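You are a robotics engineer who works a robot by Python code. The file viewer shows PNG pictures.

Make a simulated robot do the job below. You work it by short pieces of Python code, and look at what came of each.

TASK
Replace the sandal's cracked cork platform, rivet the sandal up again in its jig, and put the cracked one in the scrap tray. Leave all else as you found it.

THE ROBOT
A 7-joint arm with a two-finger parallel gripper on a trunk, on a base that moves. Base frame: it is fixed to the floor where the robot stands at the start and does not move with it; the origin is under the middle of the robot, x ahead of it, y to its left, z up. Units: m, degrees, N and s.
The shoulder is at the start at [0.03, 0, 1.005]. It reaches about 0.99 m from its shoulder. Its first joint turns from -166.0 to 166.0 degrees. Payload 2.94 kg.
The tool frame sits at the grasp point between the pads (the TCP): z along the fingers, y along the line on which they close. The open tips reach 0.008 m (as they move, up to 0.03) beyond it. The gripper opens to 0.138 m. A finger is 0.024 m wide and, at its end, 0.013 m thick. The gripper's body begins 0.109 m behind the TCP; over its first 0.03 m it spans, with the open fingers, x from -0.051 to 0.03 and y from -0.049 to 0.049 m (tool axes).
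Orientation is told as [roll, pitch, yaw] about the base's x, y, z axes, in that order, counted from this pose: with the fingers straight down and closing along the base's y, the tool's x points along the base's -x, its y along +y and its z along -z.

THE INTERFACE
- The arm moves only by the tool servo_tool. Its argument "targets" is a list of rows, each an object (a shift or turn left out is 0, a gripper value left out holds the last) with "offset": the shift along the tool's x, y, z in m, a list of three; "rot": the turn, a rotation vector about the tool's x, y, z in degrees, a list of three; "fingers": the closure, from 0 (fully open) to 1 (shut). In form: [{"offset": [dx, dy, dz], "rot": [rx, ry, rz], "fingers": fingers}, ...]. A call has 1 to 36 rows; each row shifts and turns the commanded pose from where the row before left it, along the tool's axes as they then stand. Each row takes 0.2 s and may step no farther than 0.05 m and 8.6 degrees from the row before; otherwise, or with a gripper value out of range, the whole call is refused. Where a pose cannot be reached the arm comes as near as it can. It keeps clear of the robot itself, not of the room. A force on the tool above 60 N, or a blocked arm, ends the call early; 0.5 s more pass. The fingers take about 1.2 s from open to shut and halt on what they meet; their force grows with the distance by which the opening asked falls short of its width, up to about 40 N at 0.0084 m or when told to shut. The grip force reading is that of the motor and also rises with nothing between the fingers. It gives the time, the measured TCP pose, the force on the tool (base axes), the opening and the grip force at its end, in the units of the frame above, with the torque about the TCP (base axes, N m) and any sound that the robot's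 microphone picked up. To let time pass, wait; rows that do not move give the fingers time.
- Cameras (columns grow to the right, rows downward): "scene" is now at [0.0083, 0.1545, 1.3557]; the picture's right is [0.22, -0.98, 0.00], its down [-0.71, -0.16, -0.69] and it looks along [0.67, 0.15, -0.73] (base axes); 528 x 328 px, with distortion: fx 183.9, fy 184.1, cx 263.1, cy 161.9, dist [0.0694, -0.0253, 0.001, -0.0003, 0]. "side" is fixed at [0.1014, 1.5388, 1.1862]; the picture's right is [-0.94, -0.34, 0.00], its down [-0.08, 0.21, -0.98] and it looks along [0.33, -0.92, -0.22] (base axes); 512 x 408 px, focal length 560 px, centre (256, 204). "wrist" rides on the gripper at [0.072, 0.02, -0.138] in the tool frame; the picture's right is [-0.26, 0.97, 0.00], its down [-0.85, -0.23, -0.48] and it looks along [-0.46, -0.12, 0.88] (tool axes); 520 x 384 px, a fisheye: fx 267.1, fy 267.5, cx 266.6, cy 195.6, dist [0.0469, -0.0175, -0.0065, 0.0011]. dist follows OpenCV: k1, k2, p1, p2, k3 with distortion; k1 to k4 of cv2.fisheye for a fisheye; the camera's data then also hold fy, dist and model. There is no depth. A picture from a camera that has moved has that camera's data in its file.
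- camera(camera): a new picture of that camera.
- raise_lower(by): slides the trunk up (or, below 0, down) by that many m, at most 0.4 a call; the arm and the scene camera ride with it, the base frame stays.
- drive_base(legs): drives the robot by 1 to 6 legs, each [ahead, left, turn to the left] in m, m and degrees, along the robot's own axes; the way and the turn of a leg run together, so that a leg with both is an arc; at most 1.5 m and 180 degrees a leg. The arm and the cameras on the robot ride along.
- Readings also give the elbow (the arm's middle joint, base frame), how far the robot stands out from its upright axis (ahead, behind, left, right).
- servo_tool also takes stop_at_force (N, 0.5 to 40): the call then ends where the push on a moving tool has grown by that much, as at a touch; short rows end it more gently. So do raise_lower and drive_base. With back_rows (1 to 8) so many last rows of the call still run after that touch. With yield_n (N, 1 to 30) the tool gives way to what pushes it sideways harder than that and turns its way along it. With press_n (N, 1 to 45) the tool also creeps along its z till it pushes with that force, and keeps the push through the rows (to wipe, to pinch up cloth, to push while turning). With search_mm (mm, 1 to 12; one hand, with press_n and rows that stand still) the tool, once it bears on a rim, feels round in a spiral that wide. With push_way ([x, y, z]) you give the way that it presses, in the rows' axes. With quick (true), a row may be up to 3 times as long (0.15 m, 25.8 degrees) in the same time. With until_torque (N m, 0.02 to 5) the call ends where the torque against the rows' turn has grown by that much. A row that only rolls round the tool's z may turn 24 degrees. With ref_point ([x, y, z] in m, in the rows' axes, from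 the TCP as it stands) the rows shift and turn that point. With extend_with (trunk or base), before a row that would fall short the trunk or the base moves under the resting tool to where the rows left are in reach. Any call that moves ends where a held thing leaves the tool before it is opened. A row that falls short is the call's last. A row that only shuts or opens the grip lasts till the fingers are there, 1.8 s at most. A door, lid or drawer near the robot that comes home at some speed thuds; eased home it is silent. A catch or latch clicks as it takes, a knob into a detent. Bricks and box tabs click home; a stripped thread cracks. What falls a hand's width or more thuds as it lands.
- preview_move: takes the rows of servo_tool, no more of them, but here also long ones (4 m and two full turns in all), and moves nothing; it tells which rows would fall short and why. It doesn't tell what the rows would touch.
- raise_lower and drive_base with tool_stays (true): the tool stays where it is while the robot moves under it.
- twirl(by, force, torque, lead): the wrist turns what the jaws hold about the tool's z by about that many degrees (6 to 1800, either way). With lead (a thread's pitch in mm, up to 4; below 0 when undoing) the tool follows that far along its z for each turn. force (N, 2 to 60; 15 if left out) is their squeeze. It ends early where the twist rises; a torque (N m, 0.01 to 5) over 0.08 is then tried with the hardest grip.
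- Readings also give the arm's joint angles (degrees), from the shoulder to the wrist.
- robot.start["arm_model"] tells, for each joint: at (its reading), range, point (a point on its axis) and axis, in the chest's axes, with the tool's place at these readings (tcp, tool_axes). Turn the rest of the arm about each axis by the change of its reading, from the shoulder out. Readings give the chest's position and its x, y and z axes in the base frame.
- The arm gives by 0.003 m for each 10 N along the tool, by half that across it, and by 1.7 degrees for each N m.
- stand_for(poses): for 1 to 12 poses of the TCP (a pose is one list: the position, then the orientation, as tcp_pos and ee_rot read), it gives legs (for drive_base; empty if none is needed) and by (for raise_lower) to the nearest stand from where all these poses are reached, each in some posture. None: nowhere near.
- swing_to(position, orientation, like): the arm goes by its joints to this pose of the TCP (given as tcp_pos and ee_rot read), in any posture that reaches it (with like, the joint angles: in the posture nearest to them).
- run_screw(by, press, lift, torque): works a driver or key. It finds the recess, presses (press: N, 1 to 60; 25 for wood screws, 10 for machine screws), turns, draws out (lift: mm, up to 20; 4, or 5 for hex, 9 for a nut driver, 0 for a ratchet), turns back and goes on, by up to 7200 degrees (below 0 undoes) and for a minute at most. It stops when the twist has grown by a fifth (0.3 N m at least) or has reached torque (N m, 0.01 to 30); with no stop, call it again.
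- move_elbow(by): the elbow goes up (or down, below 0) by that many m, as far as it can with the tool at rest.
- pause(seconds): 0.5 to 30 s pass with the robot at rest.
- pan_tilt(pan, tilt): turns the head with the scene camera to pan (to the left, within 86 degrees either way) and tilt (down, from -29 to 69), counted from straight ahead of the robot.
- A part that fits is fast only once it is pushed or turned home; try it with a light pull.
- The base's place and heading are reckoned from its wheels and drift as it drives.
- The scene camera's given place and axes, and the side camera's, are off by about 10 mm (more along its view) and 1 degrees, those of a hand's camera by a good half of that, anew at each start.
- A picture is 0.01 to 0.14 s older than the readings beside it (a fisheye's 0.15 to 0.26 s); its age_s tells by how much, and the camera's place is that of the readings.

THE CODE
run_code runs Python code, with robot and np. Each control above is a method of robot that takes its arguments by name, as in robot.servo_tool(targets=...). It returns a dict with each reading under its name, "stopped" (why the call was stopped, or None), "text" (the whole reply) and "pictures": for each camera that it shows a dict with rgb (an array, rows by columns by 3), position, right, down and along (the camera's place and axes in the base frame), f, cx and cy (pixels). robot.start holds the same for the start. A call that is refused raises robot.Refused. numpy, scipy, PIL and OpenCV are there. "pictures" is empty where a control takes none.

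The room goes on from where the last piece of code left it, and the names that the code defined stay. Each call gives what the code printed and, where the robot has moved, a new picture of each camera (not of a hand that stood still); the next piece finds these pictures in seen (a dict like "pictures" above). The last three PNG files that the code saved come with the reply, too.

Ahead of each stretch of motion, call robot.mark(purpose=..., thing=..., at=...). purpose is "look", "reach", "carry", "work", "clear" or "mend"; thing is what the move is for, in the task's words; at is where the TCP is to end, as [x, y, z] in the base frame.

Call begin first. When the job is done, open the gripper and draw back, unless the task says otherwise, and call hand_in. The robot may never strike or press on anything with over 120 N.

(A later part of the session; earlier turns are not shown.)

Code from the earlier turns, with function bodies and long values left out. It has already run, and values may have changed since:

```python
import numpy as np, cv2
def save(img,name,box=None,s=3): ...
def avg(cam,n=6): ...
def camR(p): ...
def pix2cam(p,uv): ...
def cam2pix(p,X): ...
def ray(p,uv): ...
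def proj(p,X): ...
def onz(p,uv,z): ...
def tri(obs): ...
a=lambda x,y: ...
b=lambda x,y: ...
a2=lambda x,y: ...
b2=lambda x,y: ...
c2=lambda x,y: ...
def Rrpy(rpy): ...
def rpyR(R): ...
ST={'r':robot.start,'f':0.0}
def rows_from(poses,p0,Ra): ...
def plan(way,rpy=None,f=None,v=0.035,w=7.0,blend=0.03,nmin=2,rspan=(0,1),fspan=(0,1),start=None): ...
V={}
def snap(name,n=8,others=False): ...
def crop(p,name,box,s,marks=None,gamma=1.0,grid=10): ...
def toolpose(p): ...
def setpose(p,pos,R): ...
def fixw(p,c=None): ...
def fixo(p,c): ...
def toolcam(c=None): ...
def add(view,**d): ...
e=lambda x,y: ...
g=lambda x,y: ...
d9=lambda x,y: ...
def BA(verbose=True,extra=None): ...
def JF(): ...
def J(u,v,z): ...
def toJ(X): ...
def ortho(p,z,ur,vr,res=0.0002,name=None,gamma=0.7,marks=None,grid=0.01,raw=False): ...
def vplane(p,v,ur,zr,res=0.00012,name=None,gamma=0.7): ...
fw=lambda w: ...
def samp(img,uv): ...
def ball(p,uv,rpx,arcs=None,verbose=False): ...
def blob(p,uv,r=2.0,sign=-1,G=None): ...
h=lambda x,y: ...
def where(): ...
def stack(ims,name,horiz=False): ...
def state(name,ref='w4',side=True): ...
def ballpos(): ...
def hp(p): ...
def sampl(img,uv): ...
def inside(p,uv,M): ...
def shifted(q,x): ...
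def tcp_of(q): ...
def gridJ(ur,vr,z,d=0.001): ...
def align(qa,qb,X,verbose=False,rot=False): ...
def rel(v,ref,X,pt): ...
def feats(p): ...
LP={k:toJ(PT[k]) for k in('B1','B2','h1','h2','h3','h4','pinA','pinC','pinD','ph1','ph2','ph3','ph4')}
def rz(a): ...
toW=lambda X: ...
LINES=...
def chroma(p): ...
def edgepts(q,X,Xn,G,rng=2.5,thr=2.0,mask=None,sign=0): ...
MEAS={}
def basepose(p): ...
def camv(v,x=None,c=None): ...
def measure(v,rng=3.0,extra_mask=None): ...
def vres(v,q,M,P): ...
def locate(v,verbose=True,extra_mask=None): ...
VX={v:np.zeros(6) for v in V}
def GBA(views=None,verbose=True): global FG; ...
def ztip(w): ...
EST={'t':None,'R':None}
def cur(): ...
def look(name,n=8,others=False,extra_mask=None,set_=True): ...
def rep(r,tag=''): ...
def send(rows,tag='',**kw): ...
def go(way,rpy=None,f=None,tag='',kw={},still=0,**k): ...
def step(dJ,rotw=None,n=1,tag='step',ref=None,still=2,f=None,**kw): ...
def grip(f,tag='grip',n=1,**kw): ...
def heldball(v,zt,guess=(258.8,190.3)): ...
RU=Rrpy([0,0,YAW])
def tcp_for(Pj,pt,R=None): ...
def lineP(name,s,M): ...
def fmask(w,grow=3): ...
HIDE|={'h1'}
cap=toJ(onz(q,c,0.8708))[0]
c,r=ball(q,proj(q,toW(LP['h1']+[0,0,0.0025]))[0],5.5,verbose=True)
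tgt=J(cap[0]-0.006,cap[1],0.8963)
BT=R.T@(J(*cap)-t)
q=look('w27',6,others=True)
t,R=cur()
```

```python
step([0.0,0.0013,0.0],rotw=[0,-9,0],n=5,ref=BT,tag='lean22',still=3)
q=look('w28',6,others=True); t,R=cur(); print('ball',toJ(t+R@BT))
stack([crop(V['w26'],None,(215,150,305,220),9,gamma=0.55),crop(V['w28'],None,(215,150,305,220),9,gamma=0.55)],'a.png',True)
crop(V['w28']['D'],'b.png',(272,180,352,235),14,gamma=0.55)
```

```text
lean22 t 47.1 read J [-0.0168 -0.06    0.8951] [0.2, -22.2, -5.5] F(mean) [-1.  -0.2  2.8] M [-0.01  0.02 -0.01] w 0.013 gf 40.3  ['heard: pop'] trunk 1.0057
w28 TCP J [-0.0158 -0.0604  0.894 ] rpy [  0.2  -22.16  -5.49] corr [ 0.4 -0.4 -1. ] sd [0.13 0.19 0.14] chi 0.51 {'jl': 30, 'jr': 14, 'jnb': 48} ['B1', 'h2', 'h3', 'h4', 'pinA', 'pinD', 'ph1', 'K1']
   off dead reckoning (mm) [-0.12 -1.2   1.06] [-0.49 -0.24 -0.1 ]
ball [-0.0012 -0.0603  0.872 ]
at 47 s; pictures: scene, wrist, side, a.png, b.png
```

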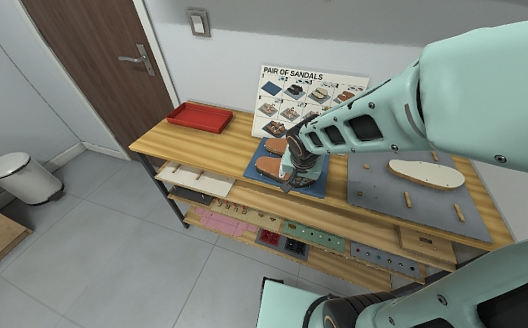

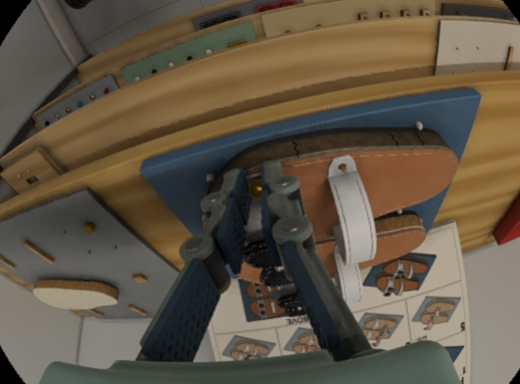

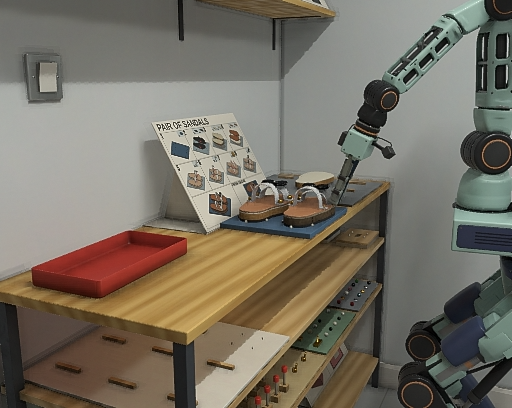

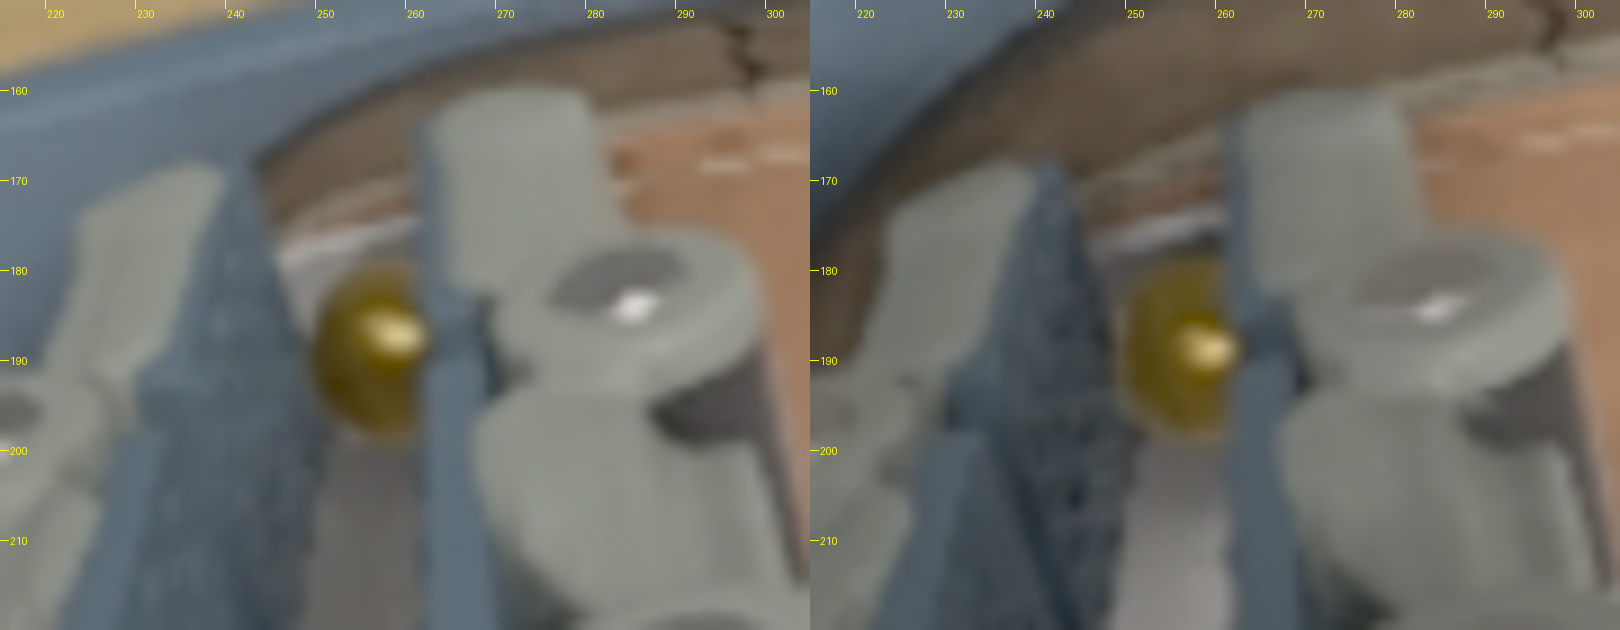

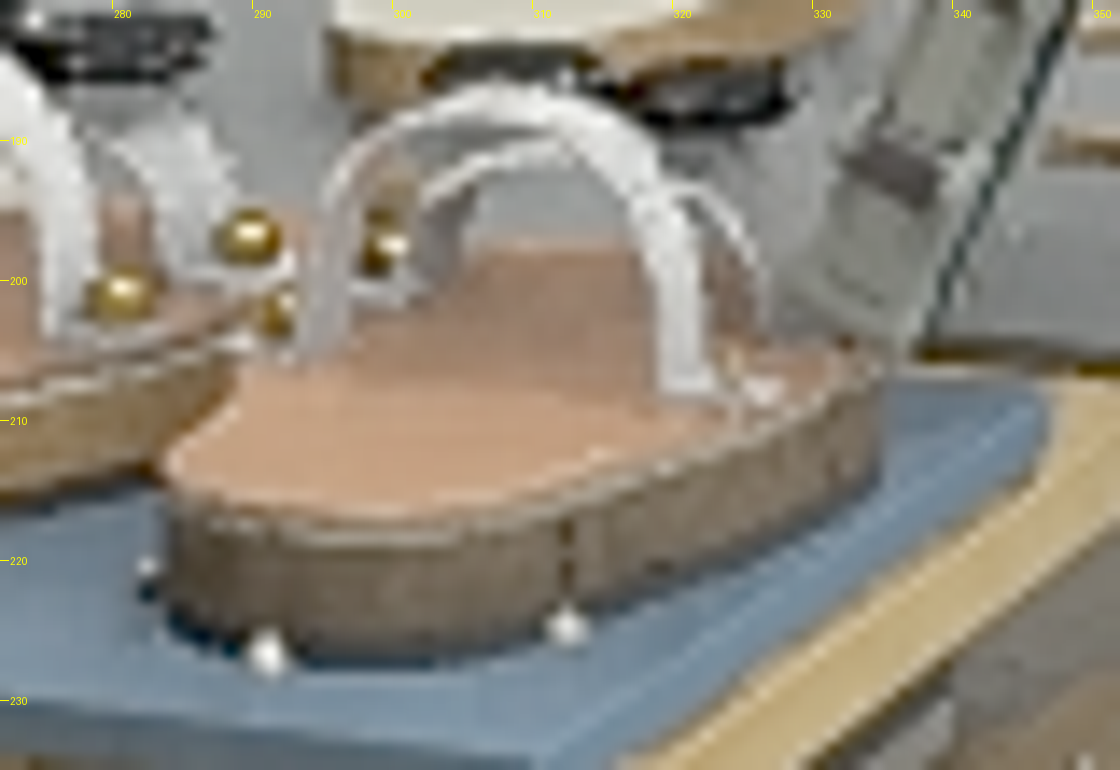

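```python
grip(fw(0.019),'open')
step([-0.0006,0.0,-0.0003],rotw=[0,22.2,0],n=5,ref=BT,tag='upright',still=1)
q=look('w29',8); c,rr=ball(q,[258.8,189],9.5,arcs=[(45,315)],verbose=True); t,R=cur()
cap=toJ(onz(q,c,0.871))[0]; BT=R.T@(J(*cap)-t); print('cap',cap,'in tool',BT)
crop(V['w29'],'a.png',(215,150,305,220),9,gamma=0.55)
```

```text
open t 47.9 read J [-0.0164 -0.0594  0.8952] [0.2, -22.2, -5.5] F(mean) [-1.4 -0.2  2.9] M [ 0.03  0.01 -0.02] w 0.0189 gf 0.1   trunk 1.0057
upright t 49.4 read J [-0.0071 -0.0586  0.8967] [0.5, 0.2, -5.5] F [-0.3 -0.1 -0.1] M [ 0.02  0.   -0.01] w 0.0189 gf 0.2   trunk 1.0057
w29 TCP J [-0.0058 -0.0592  0.8963] rpy [ 0.58  0.32 -5.48] corr [ 1.4  0.  -0.4] sd [0.11 0.16 0.14] chi 0.36 {'jl': 35, 'jr': 8, 'jnb': 48} ['B1', 'h2', 'h3', 'h4', 'pinA', 'pinD', 'ph1', 'ph2', 'K1']
   off dead reckoning (mm) [ 1.21  1.26 -1.28] [0.32 0.25 0.02]
ball [256.7112 189.0407] 9.88309678799843 44 0.3057326955135862
cap [-0.0011 -0.06    0.871 ] in tool [-0.0048 -0.0011  0.0252]
at 49 s; pictures: scene, wrist, side, a.png
```

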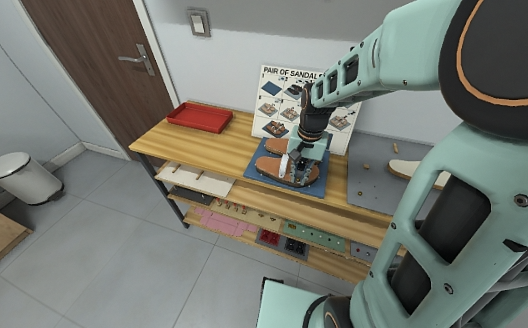

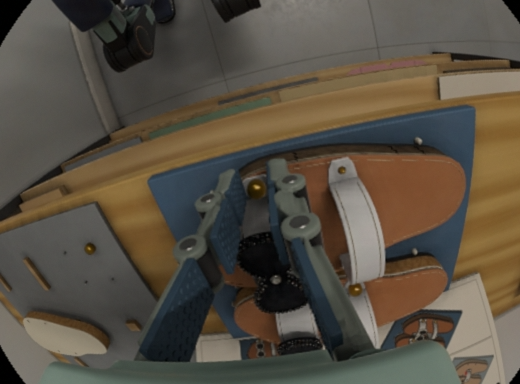

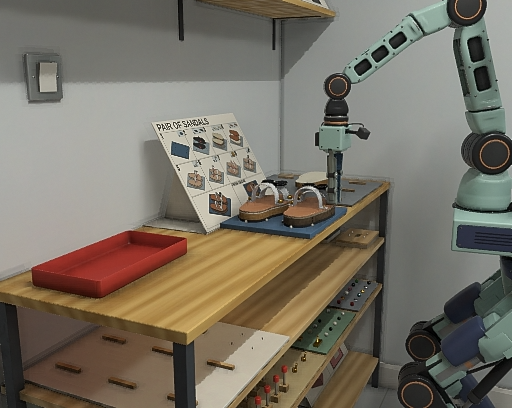

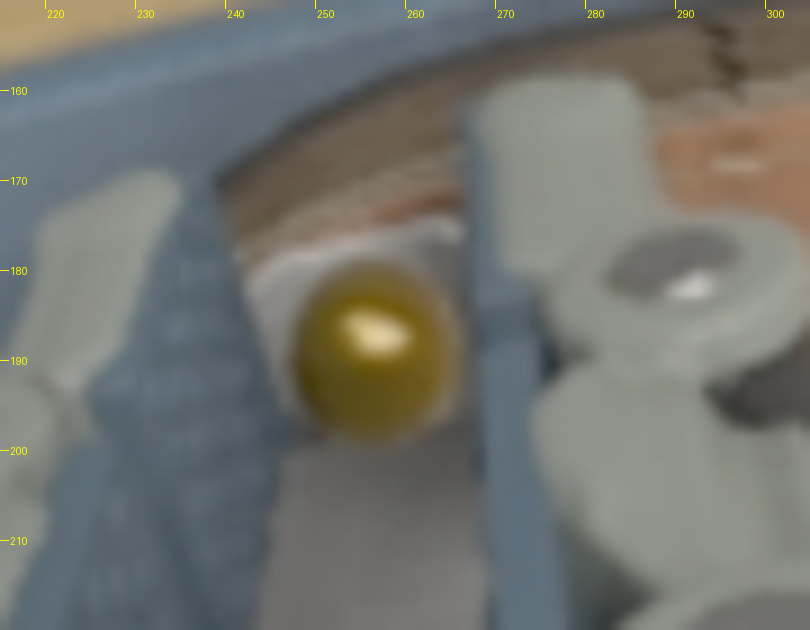

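```python
t,R=cur()
send([{'offset':[0.0007,-0.0011,0.0],'fingers':fw(0.016)},{'fingers':fw(0.0100)}],'grip')
BT=np.array([-0.0055,0,0.0252]); t,R=cur()
tgt=tcp_for((LP['h3'][0]-0.002,LP['h3'][1],0.843),BT)
robot.mark(purpose='carry',thing='rivet cap to its peg on the mat',at=list(tgt-[0,0,0.012]))
step([0,0,0.006],n=2,tag='lift',still=0)
print(ST['F'])
if ST['F'][2]>-1.6:
    go([t+[0,0,0.05]+JF()@[-0.003,0,0],J(0.0,-0.15,0.945),tgt+[0,0,0.06],tgt],RU,None,'toPeg',v=0.04,still=1)
    q=look('w30',10); heldball('w30',0.0252); t,R=cur(); print('ball J',toJ(t+R@BT),'peg',LP['h3'])
    crop(V['w30'],'a.png',(225,150,345,220),12,gamma=0.6,marks=proj(q,toW([LP['h3']+[0,0,dz] for dz in(-.0025,0,.0025)])))
```

```text
grip t 50.1 read J [-0.008  -0.0604  0.8976] [0.5, 0.1, -5.5] F [-0.3  0.3 -0.2] M [-0.    0.02  0.  ] w 0.0133 gf 11.3   trunk 1.0057
lift t 51.0 read J [-0.0065 -0.0611  0.9033] [0.5, 0.1, -5.5] F [-0.6 -1.1  0.2] M [ 0.01  0.03 -0.02] w 0.0133 gf 10.2   trunk 1.0057
[-0.5972 -1.0646  0.2   ]
toPeg t 53.6 read J [ 0.0325 -0.3224  0.8705] [-0.1, 0.0, -5.8] F [-0.4 -0.3 -0.5] M [ 0.01  0.   -0.01] w 0.0133 gf 11.0   trunk 1.0057
w30 TCP J [ 0.0333 -0.3229  0.8673] rpy [-0.12  0.12 -5.83] corr [ 0.5 -1.  -2.1] sd [0.11 0.14 0.32] chi 0.31 {'jnb': 11, 'ml': 42, 'mnb': 52} ['h2', 'ph2', 'K1']
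   off dead reckoning (mm) [-2.04 -1.   -0.89] [-0.11  0.13 -0.13]
held ball px [259.27 189.62] 9.26 tool [-0.0057  0.0004  0.0252]
ball J [ 0.0388 -0.323   0.8421] peg [ 0.0428 -0.3219  0.8285]
at 54 s; pictures: scene, wrist, side, a.png
```

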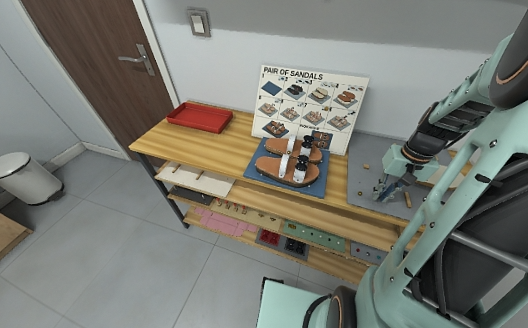

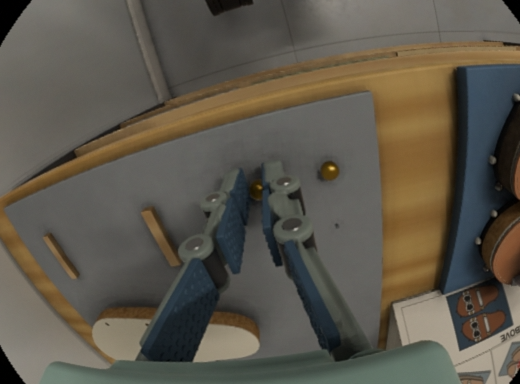

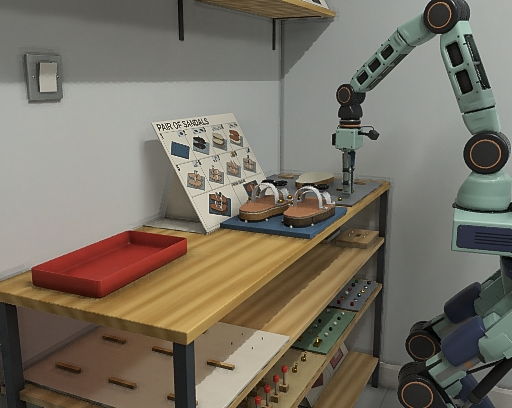

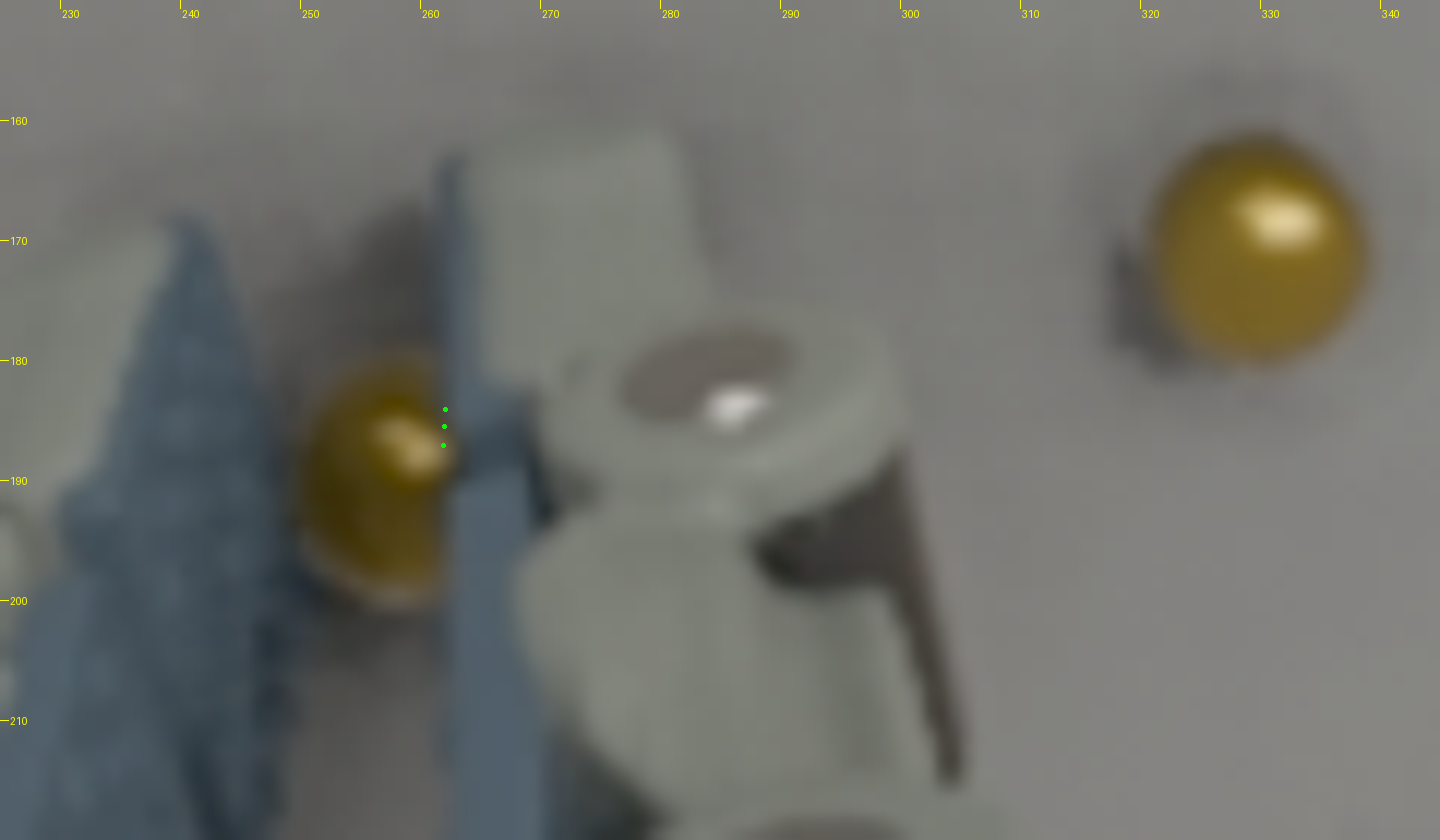

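```python
LINES['ml']=((0.0,0.25),lambda c:c[1]<-0.235)
GBA()
for v in ('w22','w23','w24','w30'): print(v,toJ(tcp_of(camv(v))[0]),(VX[v][:3]*1000).round(1))
EST['t'],EST['R']=tcp_of(camv('w30')); t,R=cur(); X=heldball('w30',0.0252); print('ball J',toJ(t+R@BT),'peg',LP['h3'])
```

```text
cam [0.6842 6.4459 1.8511] [-0.0895  0.1388 -0.6541] sd [0.273  0.1454 0.6892] [0.0422 0.0467 0.0326]
finger [ 0.0117  0.0005  0.0133  0.0138 -0.0373  0.0131  0.0148 -0.0773] {0.0237: 0.0285, 0.0549: 0.0287, 0.1378: 0.0074}
{'psi': (-0.0012, np.float64(0.7)), 'jv1': (0.1425, np.float64(0.4)), 'jv0': (-0.1568, np.float64(0.3)), 'ju0': (-0.0151, np.float64(0.6)), 'ju1': (0.2257, np.float64(10.0)), 'zj': (0.8351, np.float64(0.7)), 'zb': (0.8221, np.float64(0.6)), 'ju0b': (-0.0155, np.float64(0.3)), 'jv0b': (-0.1572, np.float64(0.6)), 'mv1': (-0.2319, np.float64(0.4)), 'mu0': (-0.0068, np.float64(0.3)), 'zm': (0.8266, np.float64(1.6)), 'mv0': (-0.6, np.float64(10.0))}
B1 [0.1213 0.0005 0.8719] [0.6 0.2 0.7]
B2 [ 0.1191 -0.0589  0.8718] [0.6 0.3 0.8]
h1 [ 0.0429 -0.2724  0.8288] [0.4 0.4 0.7]
h2 [ 0.0928 -0.2724  0.8288] [0.4 0.5 0.7]
h3 [ 0.0428 -0.3221  0.8287] [0.4 0.5 0.7]
h4 [ 0.0928 -0.3221  0.8288] [0.5 0.6 0.7]
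pinA [0.0033 0.0759 0.8408] [0.4 0.2 0.7]
pinC [ 0.0086 -0.1022  0.837 ] [10. 10. 10.]
pinD [0.1265 0.0768 0.8407] [0.5 0.3 0.7]
ph1 [ 0.1586 -0.479   0.8534] [0.7 1.1 0.8]
ph2 [ 0.1564 -0.5388  0.8534] [0.7 1.2 0.8]
ph3 [ 0.2458 -0.4785  0.8534] [1.1 1.5 0.8]
ph4 [ 0.2488 -0.5391  0.8533] [1.1 1.5 0.8]
KR1 [0.0006 0.0007 0.8717] [0.4 0.2 0.8]
KR2 [-0.0014 -0.0591  0.8717] [0.4 0.3 0.8]
K1 [ 0.0423 -0.2717  0.8313] [0.4 0.5 0.7]
view corr sd [0.4652 0.4796 0.637 ] [0.0285 0.0136 0.046 ] cost 420.1197347257354 3748
w22 [ 0.0385 -0.272   0.8727] [-0.4  0.4  2.6]
w23 [ 0.0361 -0.2717  0.8564] [-0.5  0.3 -0.3]
w24 [ 0.0363 -0.2721  0.8561] [-0.2  0.3 -0.7]
w30 [ 0.0331 -0.3228  0.8683] [ 0.3 -0.9 -1.1]
held ball px [259.27 189.62] 9.26 tool [-0.0056  0.0004  0.0252]
ball J [ 0.0385 -0.3229  0.8431] peg [ 0.0428 -0.3221  0.8287]
at 54 s; pictures: none, as the robot has not moved
```

```python
del MEAS['w22']['P']['h1']
BT=np.array([-0.0058,0,0.025])
def onpeg(k,name):
    tgt=tcp_for((LP[k][0],LP[k][1],0.8315),BT)
    robot.mark(purpose='carry',thing='rivet cap onto its peg on the mat',at=list(tgt))
    go([tgt+[0,0,0.008],tgt],RU,None,'onPeg',v=0.005,blend=0.003,still=3,kw=dict(stop_at_force=4))
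    q=look(name,8); t,R=cur(); print('ball J',toJ(t+R@BT),'peg',LP[k]); return q
q=onpeg('h3','w31')
crop(V['w31'],'a.png',(225,150,345,220),12,gamma=0.6)
```

```text
onPeg t 55.2 read J [ 0.0401 -0.3212  0.8596] [-0.1, 0.0, -5.8] F [0.3 0.5 0.7] M [0.02 0.01 0.03] w 0.0133 gf 10.3 STOP: stopped in row 5: the force on the tool changed by as much as was asked; the commanded pose now lies on the row's line, as far along as the tool got  trunk 1.0056
w31 TCP J [ 0.0383 -0.3217  0.8592] rpy [-0.07 -0.03 -5.82] corr [-1.1 -0.3 -0.6] sd [0.09 0.12 0.28] chi 0.22 {'jnb': 9, 'ml': 42, 'mnb': 52} ['h2', 'ph2', 'K1']
   off dead reckoning (mm) [-1.01 -0.41 -0.64] [0.02 0.01 0.01]
ball J [ 0.0441 -0.3218  0.8342] peg [ 0.0428 -0.3221  0.8287]
at 55 s; pictures: scene, wrist, side, a.png
```

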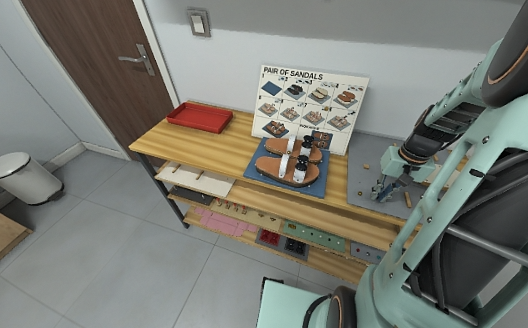

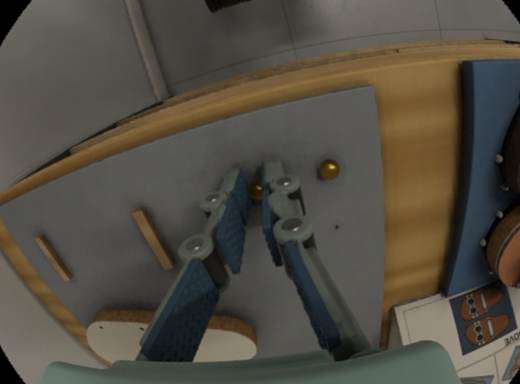

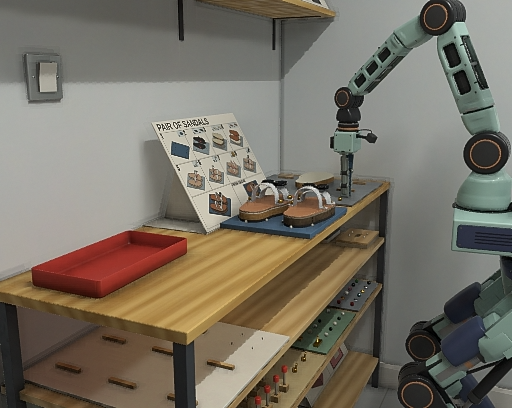

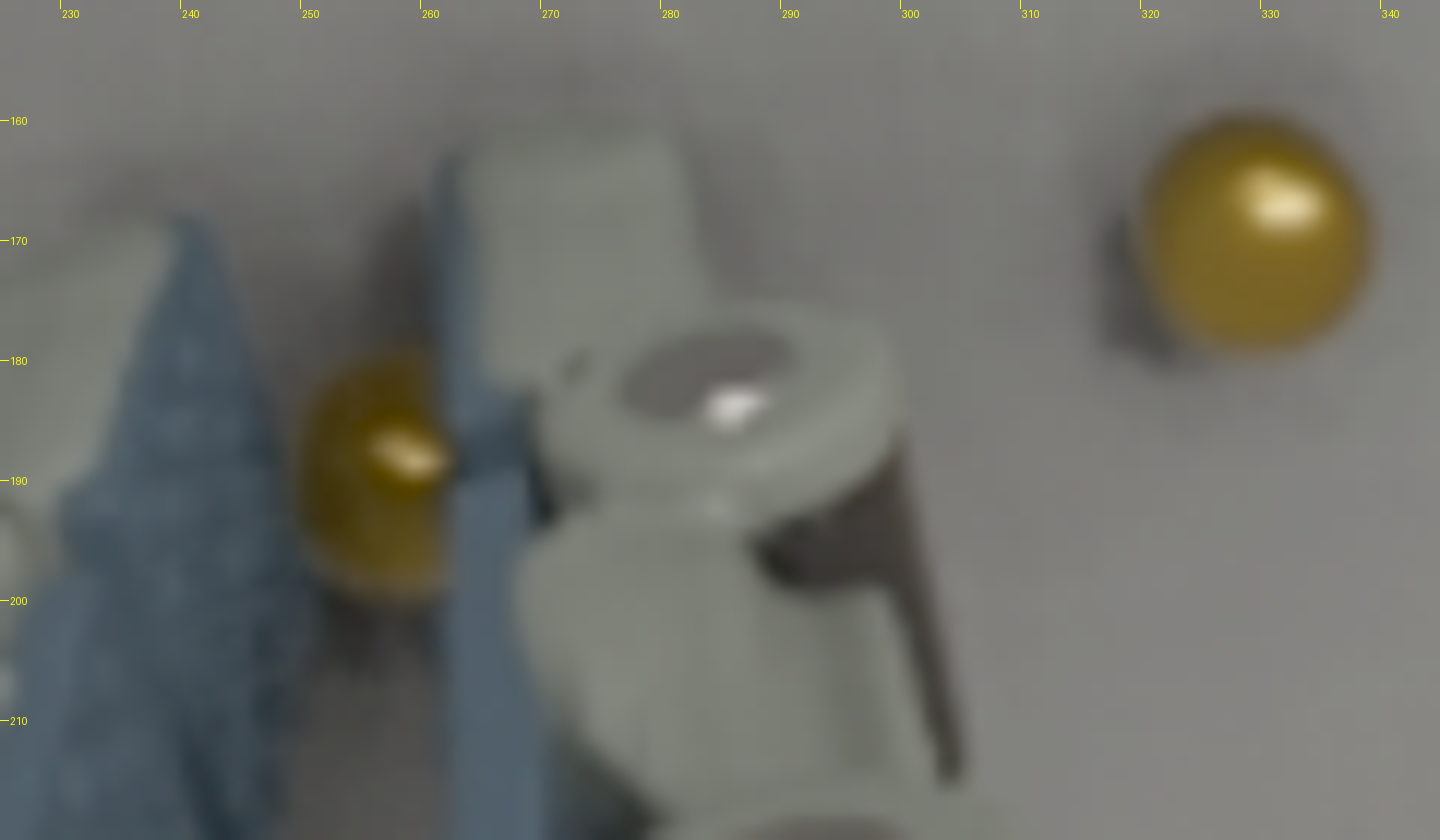

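```python
step([-0.0012,-0.0002,0.0],n=1,tag='back',still=1)
q=look('w32',8); t,R=cur(); print('ball J',toJ(t+R@BT),'peg',LP['h3'])
e_=np.array([LP['h3'][0]-0.0002,LP['h3'][1],0.8315])-toJ(t+R@BT); print(e_)
if np.hypot(*e_[:2])<0.0008:
    step([0,0,e_[2]],n=3,tag='on',still=3,stop_at_force=3.5)
    q=look('w33',8); t,R=cur(); print('ball J',toJ(t+R@BT),'peg',LP['h3'])
    crop(V['w33'],'a.png',(225,150,345,220),12,gamma=0.6)
```

```text
back t 56.0 read J [ 0.0384 -0.322   0.8593] [-0.1, -0.1, -5.8] F [-0.1  0.1  0.4] M [-0.01  0.04  0.01] w 0.0133 gf 10.4   trunk 1.0057
w32 TCP J [ 0.0378 -0.3228  0.8599] rpy [-0.14 -0.13 -5.83] corr [-0.3 -0.6  0.4] sd [0.1  0.13 0.28] chi 0.25 {'jnb': 9, 'ml': 42, 'mnb': 52} ['h2', 'ph2', 'K1']
   off dead reckoning (mm) [ 0.71 -0.86  0.66] [-0.08 -0.1  -0.01]
ball J [ 0.0437 -0.3229  0.8349] peg [ 0.0428 -0.3221  0.8287]
[-0.0011  0.0007 -0.0034]
at 56 s; pictures: scene, wrist, side
```

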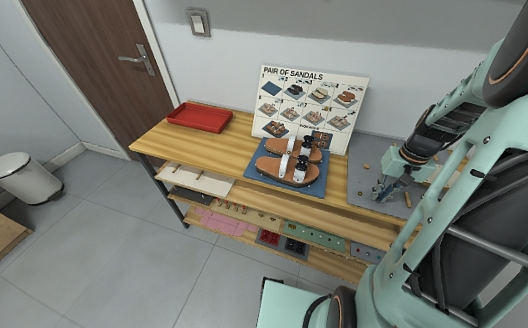

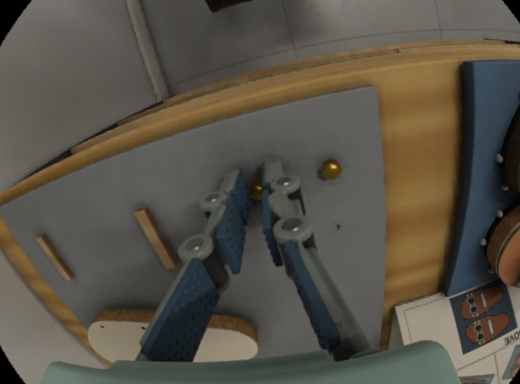

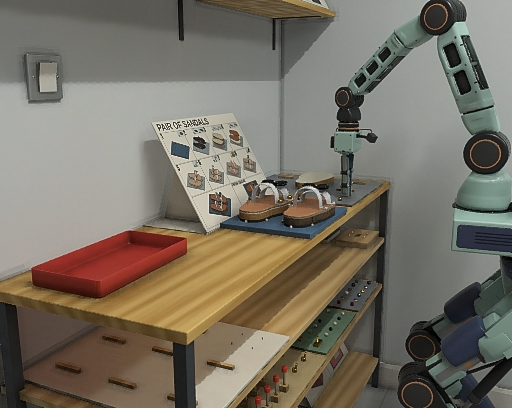

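```python
t,R=cur()
go([t+JF()@[-0.0011,0.0006,-0.0005],t+JF()@[-0.0011,0.0006,-0.0036]],None,None,'on',v=0.0015,blend=0.0003,still=3,kw=dict(stop_at_force=6))
q=look('w33',8); t,R=cur(); print('ball J',toJ(t+R@BT),'peg',LP['h3'])
crop(V['w33'],'a.png',(225,150,345,220),12,gamma=0.6)
```

```text
on t 57.8 read J [ 0.0366 -0.3222  0.858 ] [-0.1, -0.1, -5.8] F(mean) [ 0.1 -0.2  3. ] M [-0.02 -0.03  0.02] w 0.0133 gf 10.5   trunk 1.0057
w33 TCP J [ 0.0363 -0.3223  0.8578] rpy [-0.09 -0.02 -5.85] corr [-0.1 -0.   0.5] sd [0.11 0.17 0.41] chi 0.21 {'jnb': 9, 'ml': 42, 'mnb': 52} ['h2', 'ph2']
   off dead reckoning (mm) [-0.49 -0.13  1.55] [ 0.06  0.1  -0.02]
ball J [ 0.0421 -0.3224  0.8328] peg [ 0.0428 -0.3221  0.8287]
at 58 s; pictures: scene, wrist, side, a.png
```

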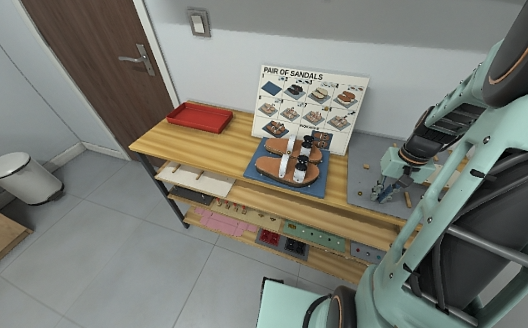

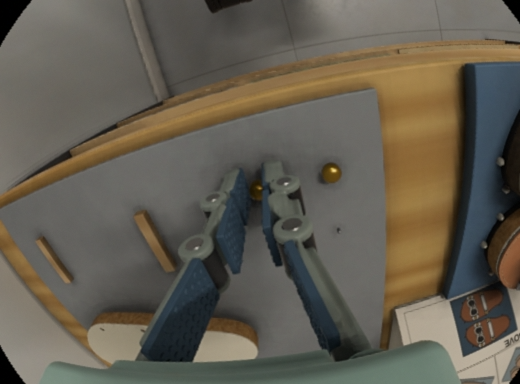

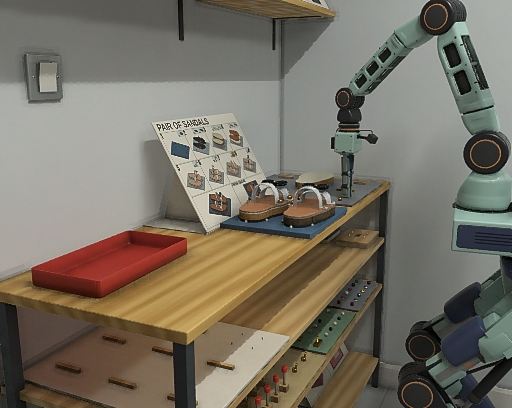

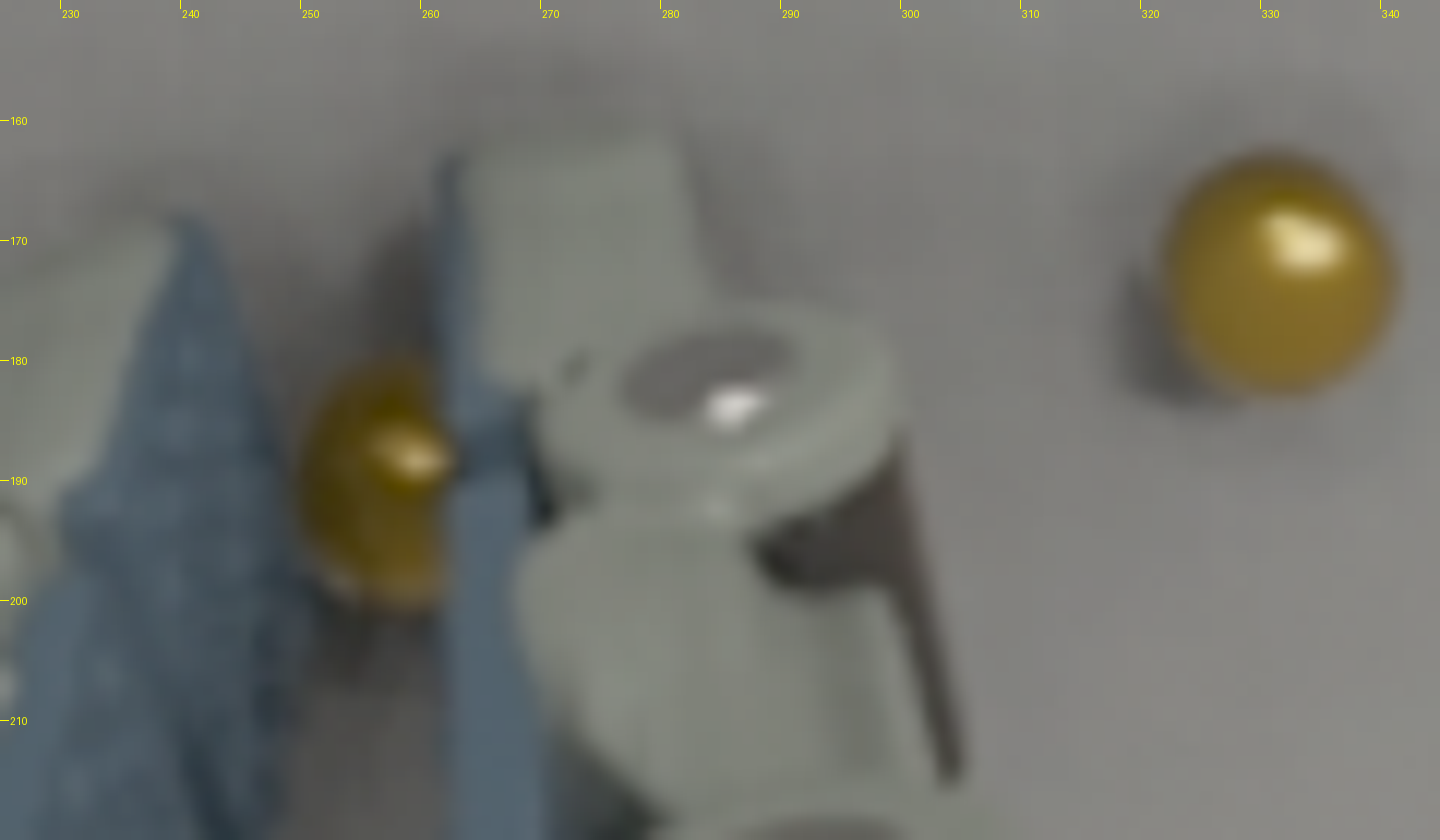

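```python
XM=np.r_[gridJ((-0.02,0.25),(-0.26,-0.215),0.824),gridJ((-0.02,0.005),(-0.6,-0.26),0.824),gridJ((0.0,0.1),(-0.44,-0.385),0.83),gridJ((0.0,0.1),(-0.56,-0.5),0.83),gridJ((0.03,0.056),(-0.285,-0.26),0.831)]
def rel(v,ref,X,pt=np.zeros(3)):
    qa=camv(ref); ta,Ra=tcp_of(qa); qb=align(qa,camv(v),X,verbose=True); tb,Rb=tcp_of(qb); d=(tb+Rb@pt-ta-Ra@pt)@JF()*1000; print(v,'rel. to',ref,'(mm)',d.round(2),'->',toJ(tb)); return d
for v in ('w30','w31','w32'): rel(v,'w33',XM)
for v in ('w22','w23','w33'): rel(v,'w24',XM)
for v in ('w24','w30','w31','w33'): heldball(v,0.025)
q=camv('w33'); c,r=ball(q,(331.8,172.7),9.8,verbose=True); print(toJ(onz(q,c,0.8313)))
D=avg('side',6); stack([crop(V['w24']['D'],None,(330,180,360,210),24,gamma=0.7),crop(D,None,(330,180,360,210),24,gamma=0.7)],'a.png',True)
```

```text
align 17220 [ 0.   -0.05  0.01] rms 0.617 from 0.62
w30 rel. to w33 (mm) [-3.2  -0.54 10.54] -> [ 0.0331 -0.3229  0.8683]
   align 17466 [-0.17  0.01  0.29] rms 0.629 from 0.72
w31 rel. to w33 (mm) [1.91 0.59 1.68] -> [ 0.0382 -0.3217  0.8595]
   align 17451 [-0.18 -0.13  0.42] rms 0.598 from 0.743
w32 rel. to w33 (mm) [ 1.42 -0.62  2.46] -> [ 0.0377 -0.323   0.8603]
   align 14588 [-0.18 -0.09  0.31] rms 0.805 from 0.927
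w22 rel. to w24 (mm) [ 2.02 -0.08 16.95] -> [ 0.0383 -0.2722  0.8731]
   align 14325 [-0.02  0.02  0.09] rms 0.308 from 0.317
w23 rel. to w24 (mm) [-0.18  0.42  0.4 ] -> [ 0.0361 -0.2717  0.8565]
   align 14102 [ 0.12 -0.81 -0.56] rms 1.215 from 1.323
w33 rel. to w24 (mm) [  0.19 -51.05   1.15] -> [ 0.0365 -0.3231  0.8572]
held ball px [259.48 190.28] 9.73 tool [-0.006   0.0005  0.025 ]
held ball px [259.27 189.62] 9.26 tool [-0.0055  0.0005  0.025 ]
held ball px [258.79 188.97] 9.14 tool [-0.0049  0.0003  0.025 ]
held ball px [258.64 189.97] 9.03 tool [-0.0056 -0.      0.025 ]
ball [331.551 172.866] 10.014897985493793 59 0.14846465603508108
[[ 0.0424 -0.2716  0.8313]]
at 58 s; pictures: a.png
```

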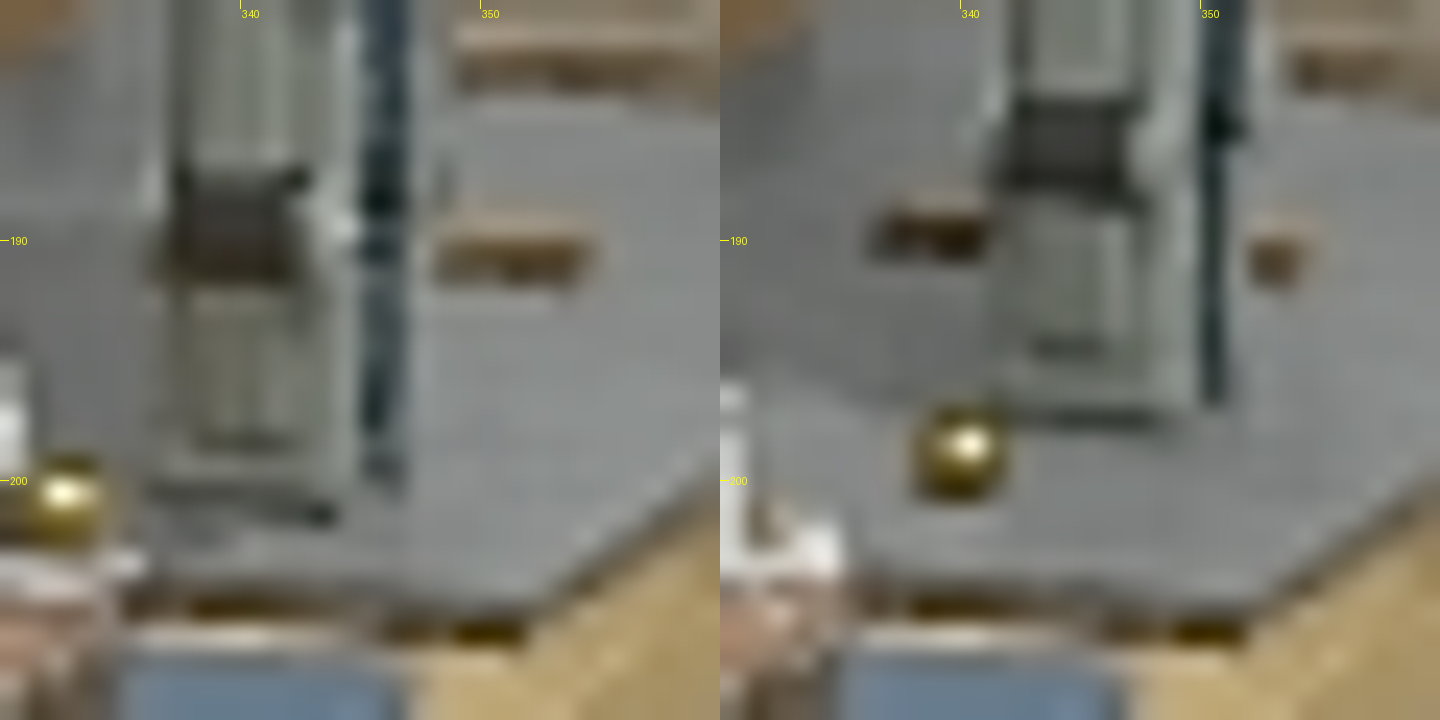

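```python
robot.mark(purpose='clear',thing='rivet cap on its peg',at=list(J(0.0365,-0.322,0.885)))
grip(fw(0.021),'open'); HIDE|={'h3'}
t,R=cur(); tgt=J(0.0955,0.0,0.926)
robot.mark(purpose='reach',thing='rivet (narrow strap, far side)',at=list(J(0.0935,0.0,0.896)))
go([t+[0,0,0.07],J(0.07,-0.17,0.97),tgt+[0,0,0.045],tgt],RU,None,'toR3',v=0.04,blend=0.035,still=1)
q=look('w34',12)
c,r=ball(q,proj(q,toW(LP['h3']+[0,0,0.0025]))[0],4.3,verbose=True); print('parked',toJ(onz(q,c,0.8313)))
crop(V['w34'],'a.png',(215,140,305,220),14,gamma=0.6,marks=proj(q,J(0.0875,0.0,0.8715)))
m=MEAS['w34']; crop(V['w34'],'b.png',(0,0,520,384),3,marks=np.concatenate([x[1] for x in m['L'].values()]+[np.array(list(m['P'].values()))]),grid=0)
```

```text
open t 58.4 read J [ 0.0364 -0.3221  0.8575] [-0.1, -0.1, -5.8] F(mean) [-0.1 -0.2  1.7] M [0.02 0.05 0.  ] w 0.0204 gf 0.0   trunk 1.0057
toR3 t 61.4 read J [ 0.0966 -0.0004  0.9223] [-0.2, 0.0, -5.8] F [-0.1  0.1 -0.2] M [0.01 0.02 0.03] w 0.0204 gf 0.2   trunk 1.0057
w34 TCP J [0.0973 0.0004 0.9269] rpy [-0.27  0.03 -5.9 ] corr [0.5 0.4 3.9] sd [0.15 0.19 0.17] chi 0.56 {'jl': 35, 'jr': 21, 'jn': 36, 'mn': 14} ['h2', 'h4', 'pinA', 'pinD', 'ph1', 'ph3', 'ph4', 'K1']
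   off dead reckoning (mm) [1.8  0.42 0.95] [-0.27  0.06 -0.2 ]
ball [ 17.4998 181.9673] 4.2659644916974315 60 0.09188790376371259
parked [[ 0.0424 -0.3224  0.8313]]
at 61 s; pictures: scene, wrist, side, a.png, b.png
```

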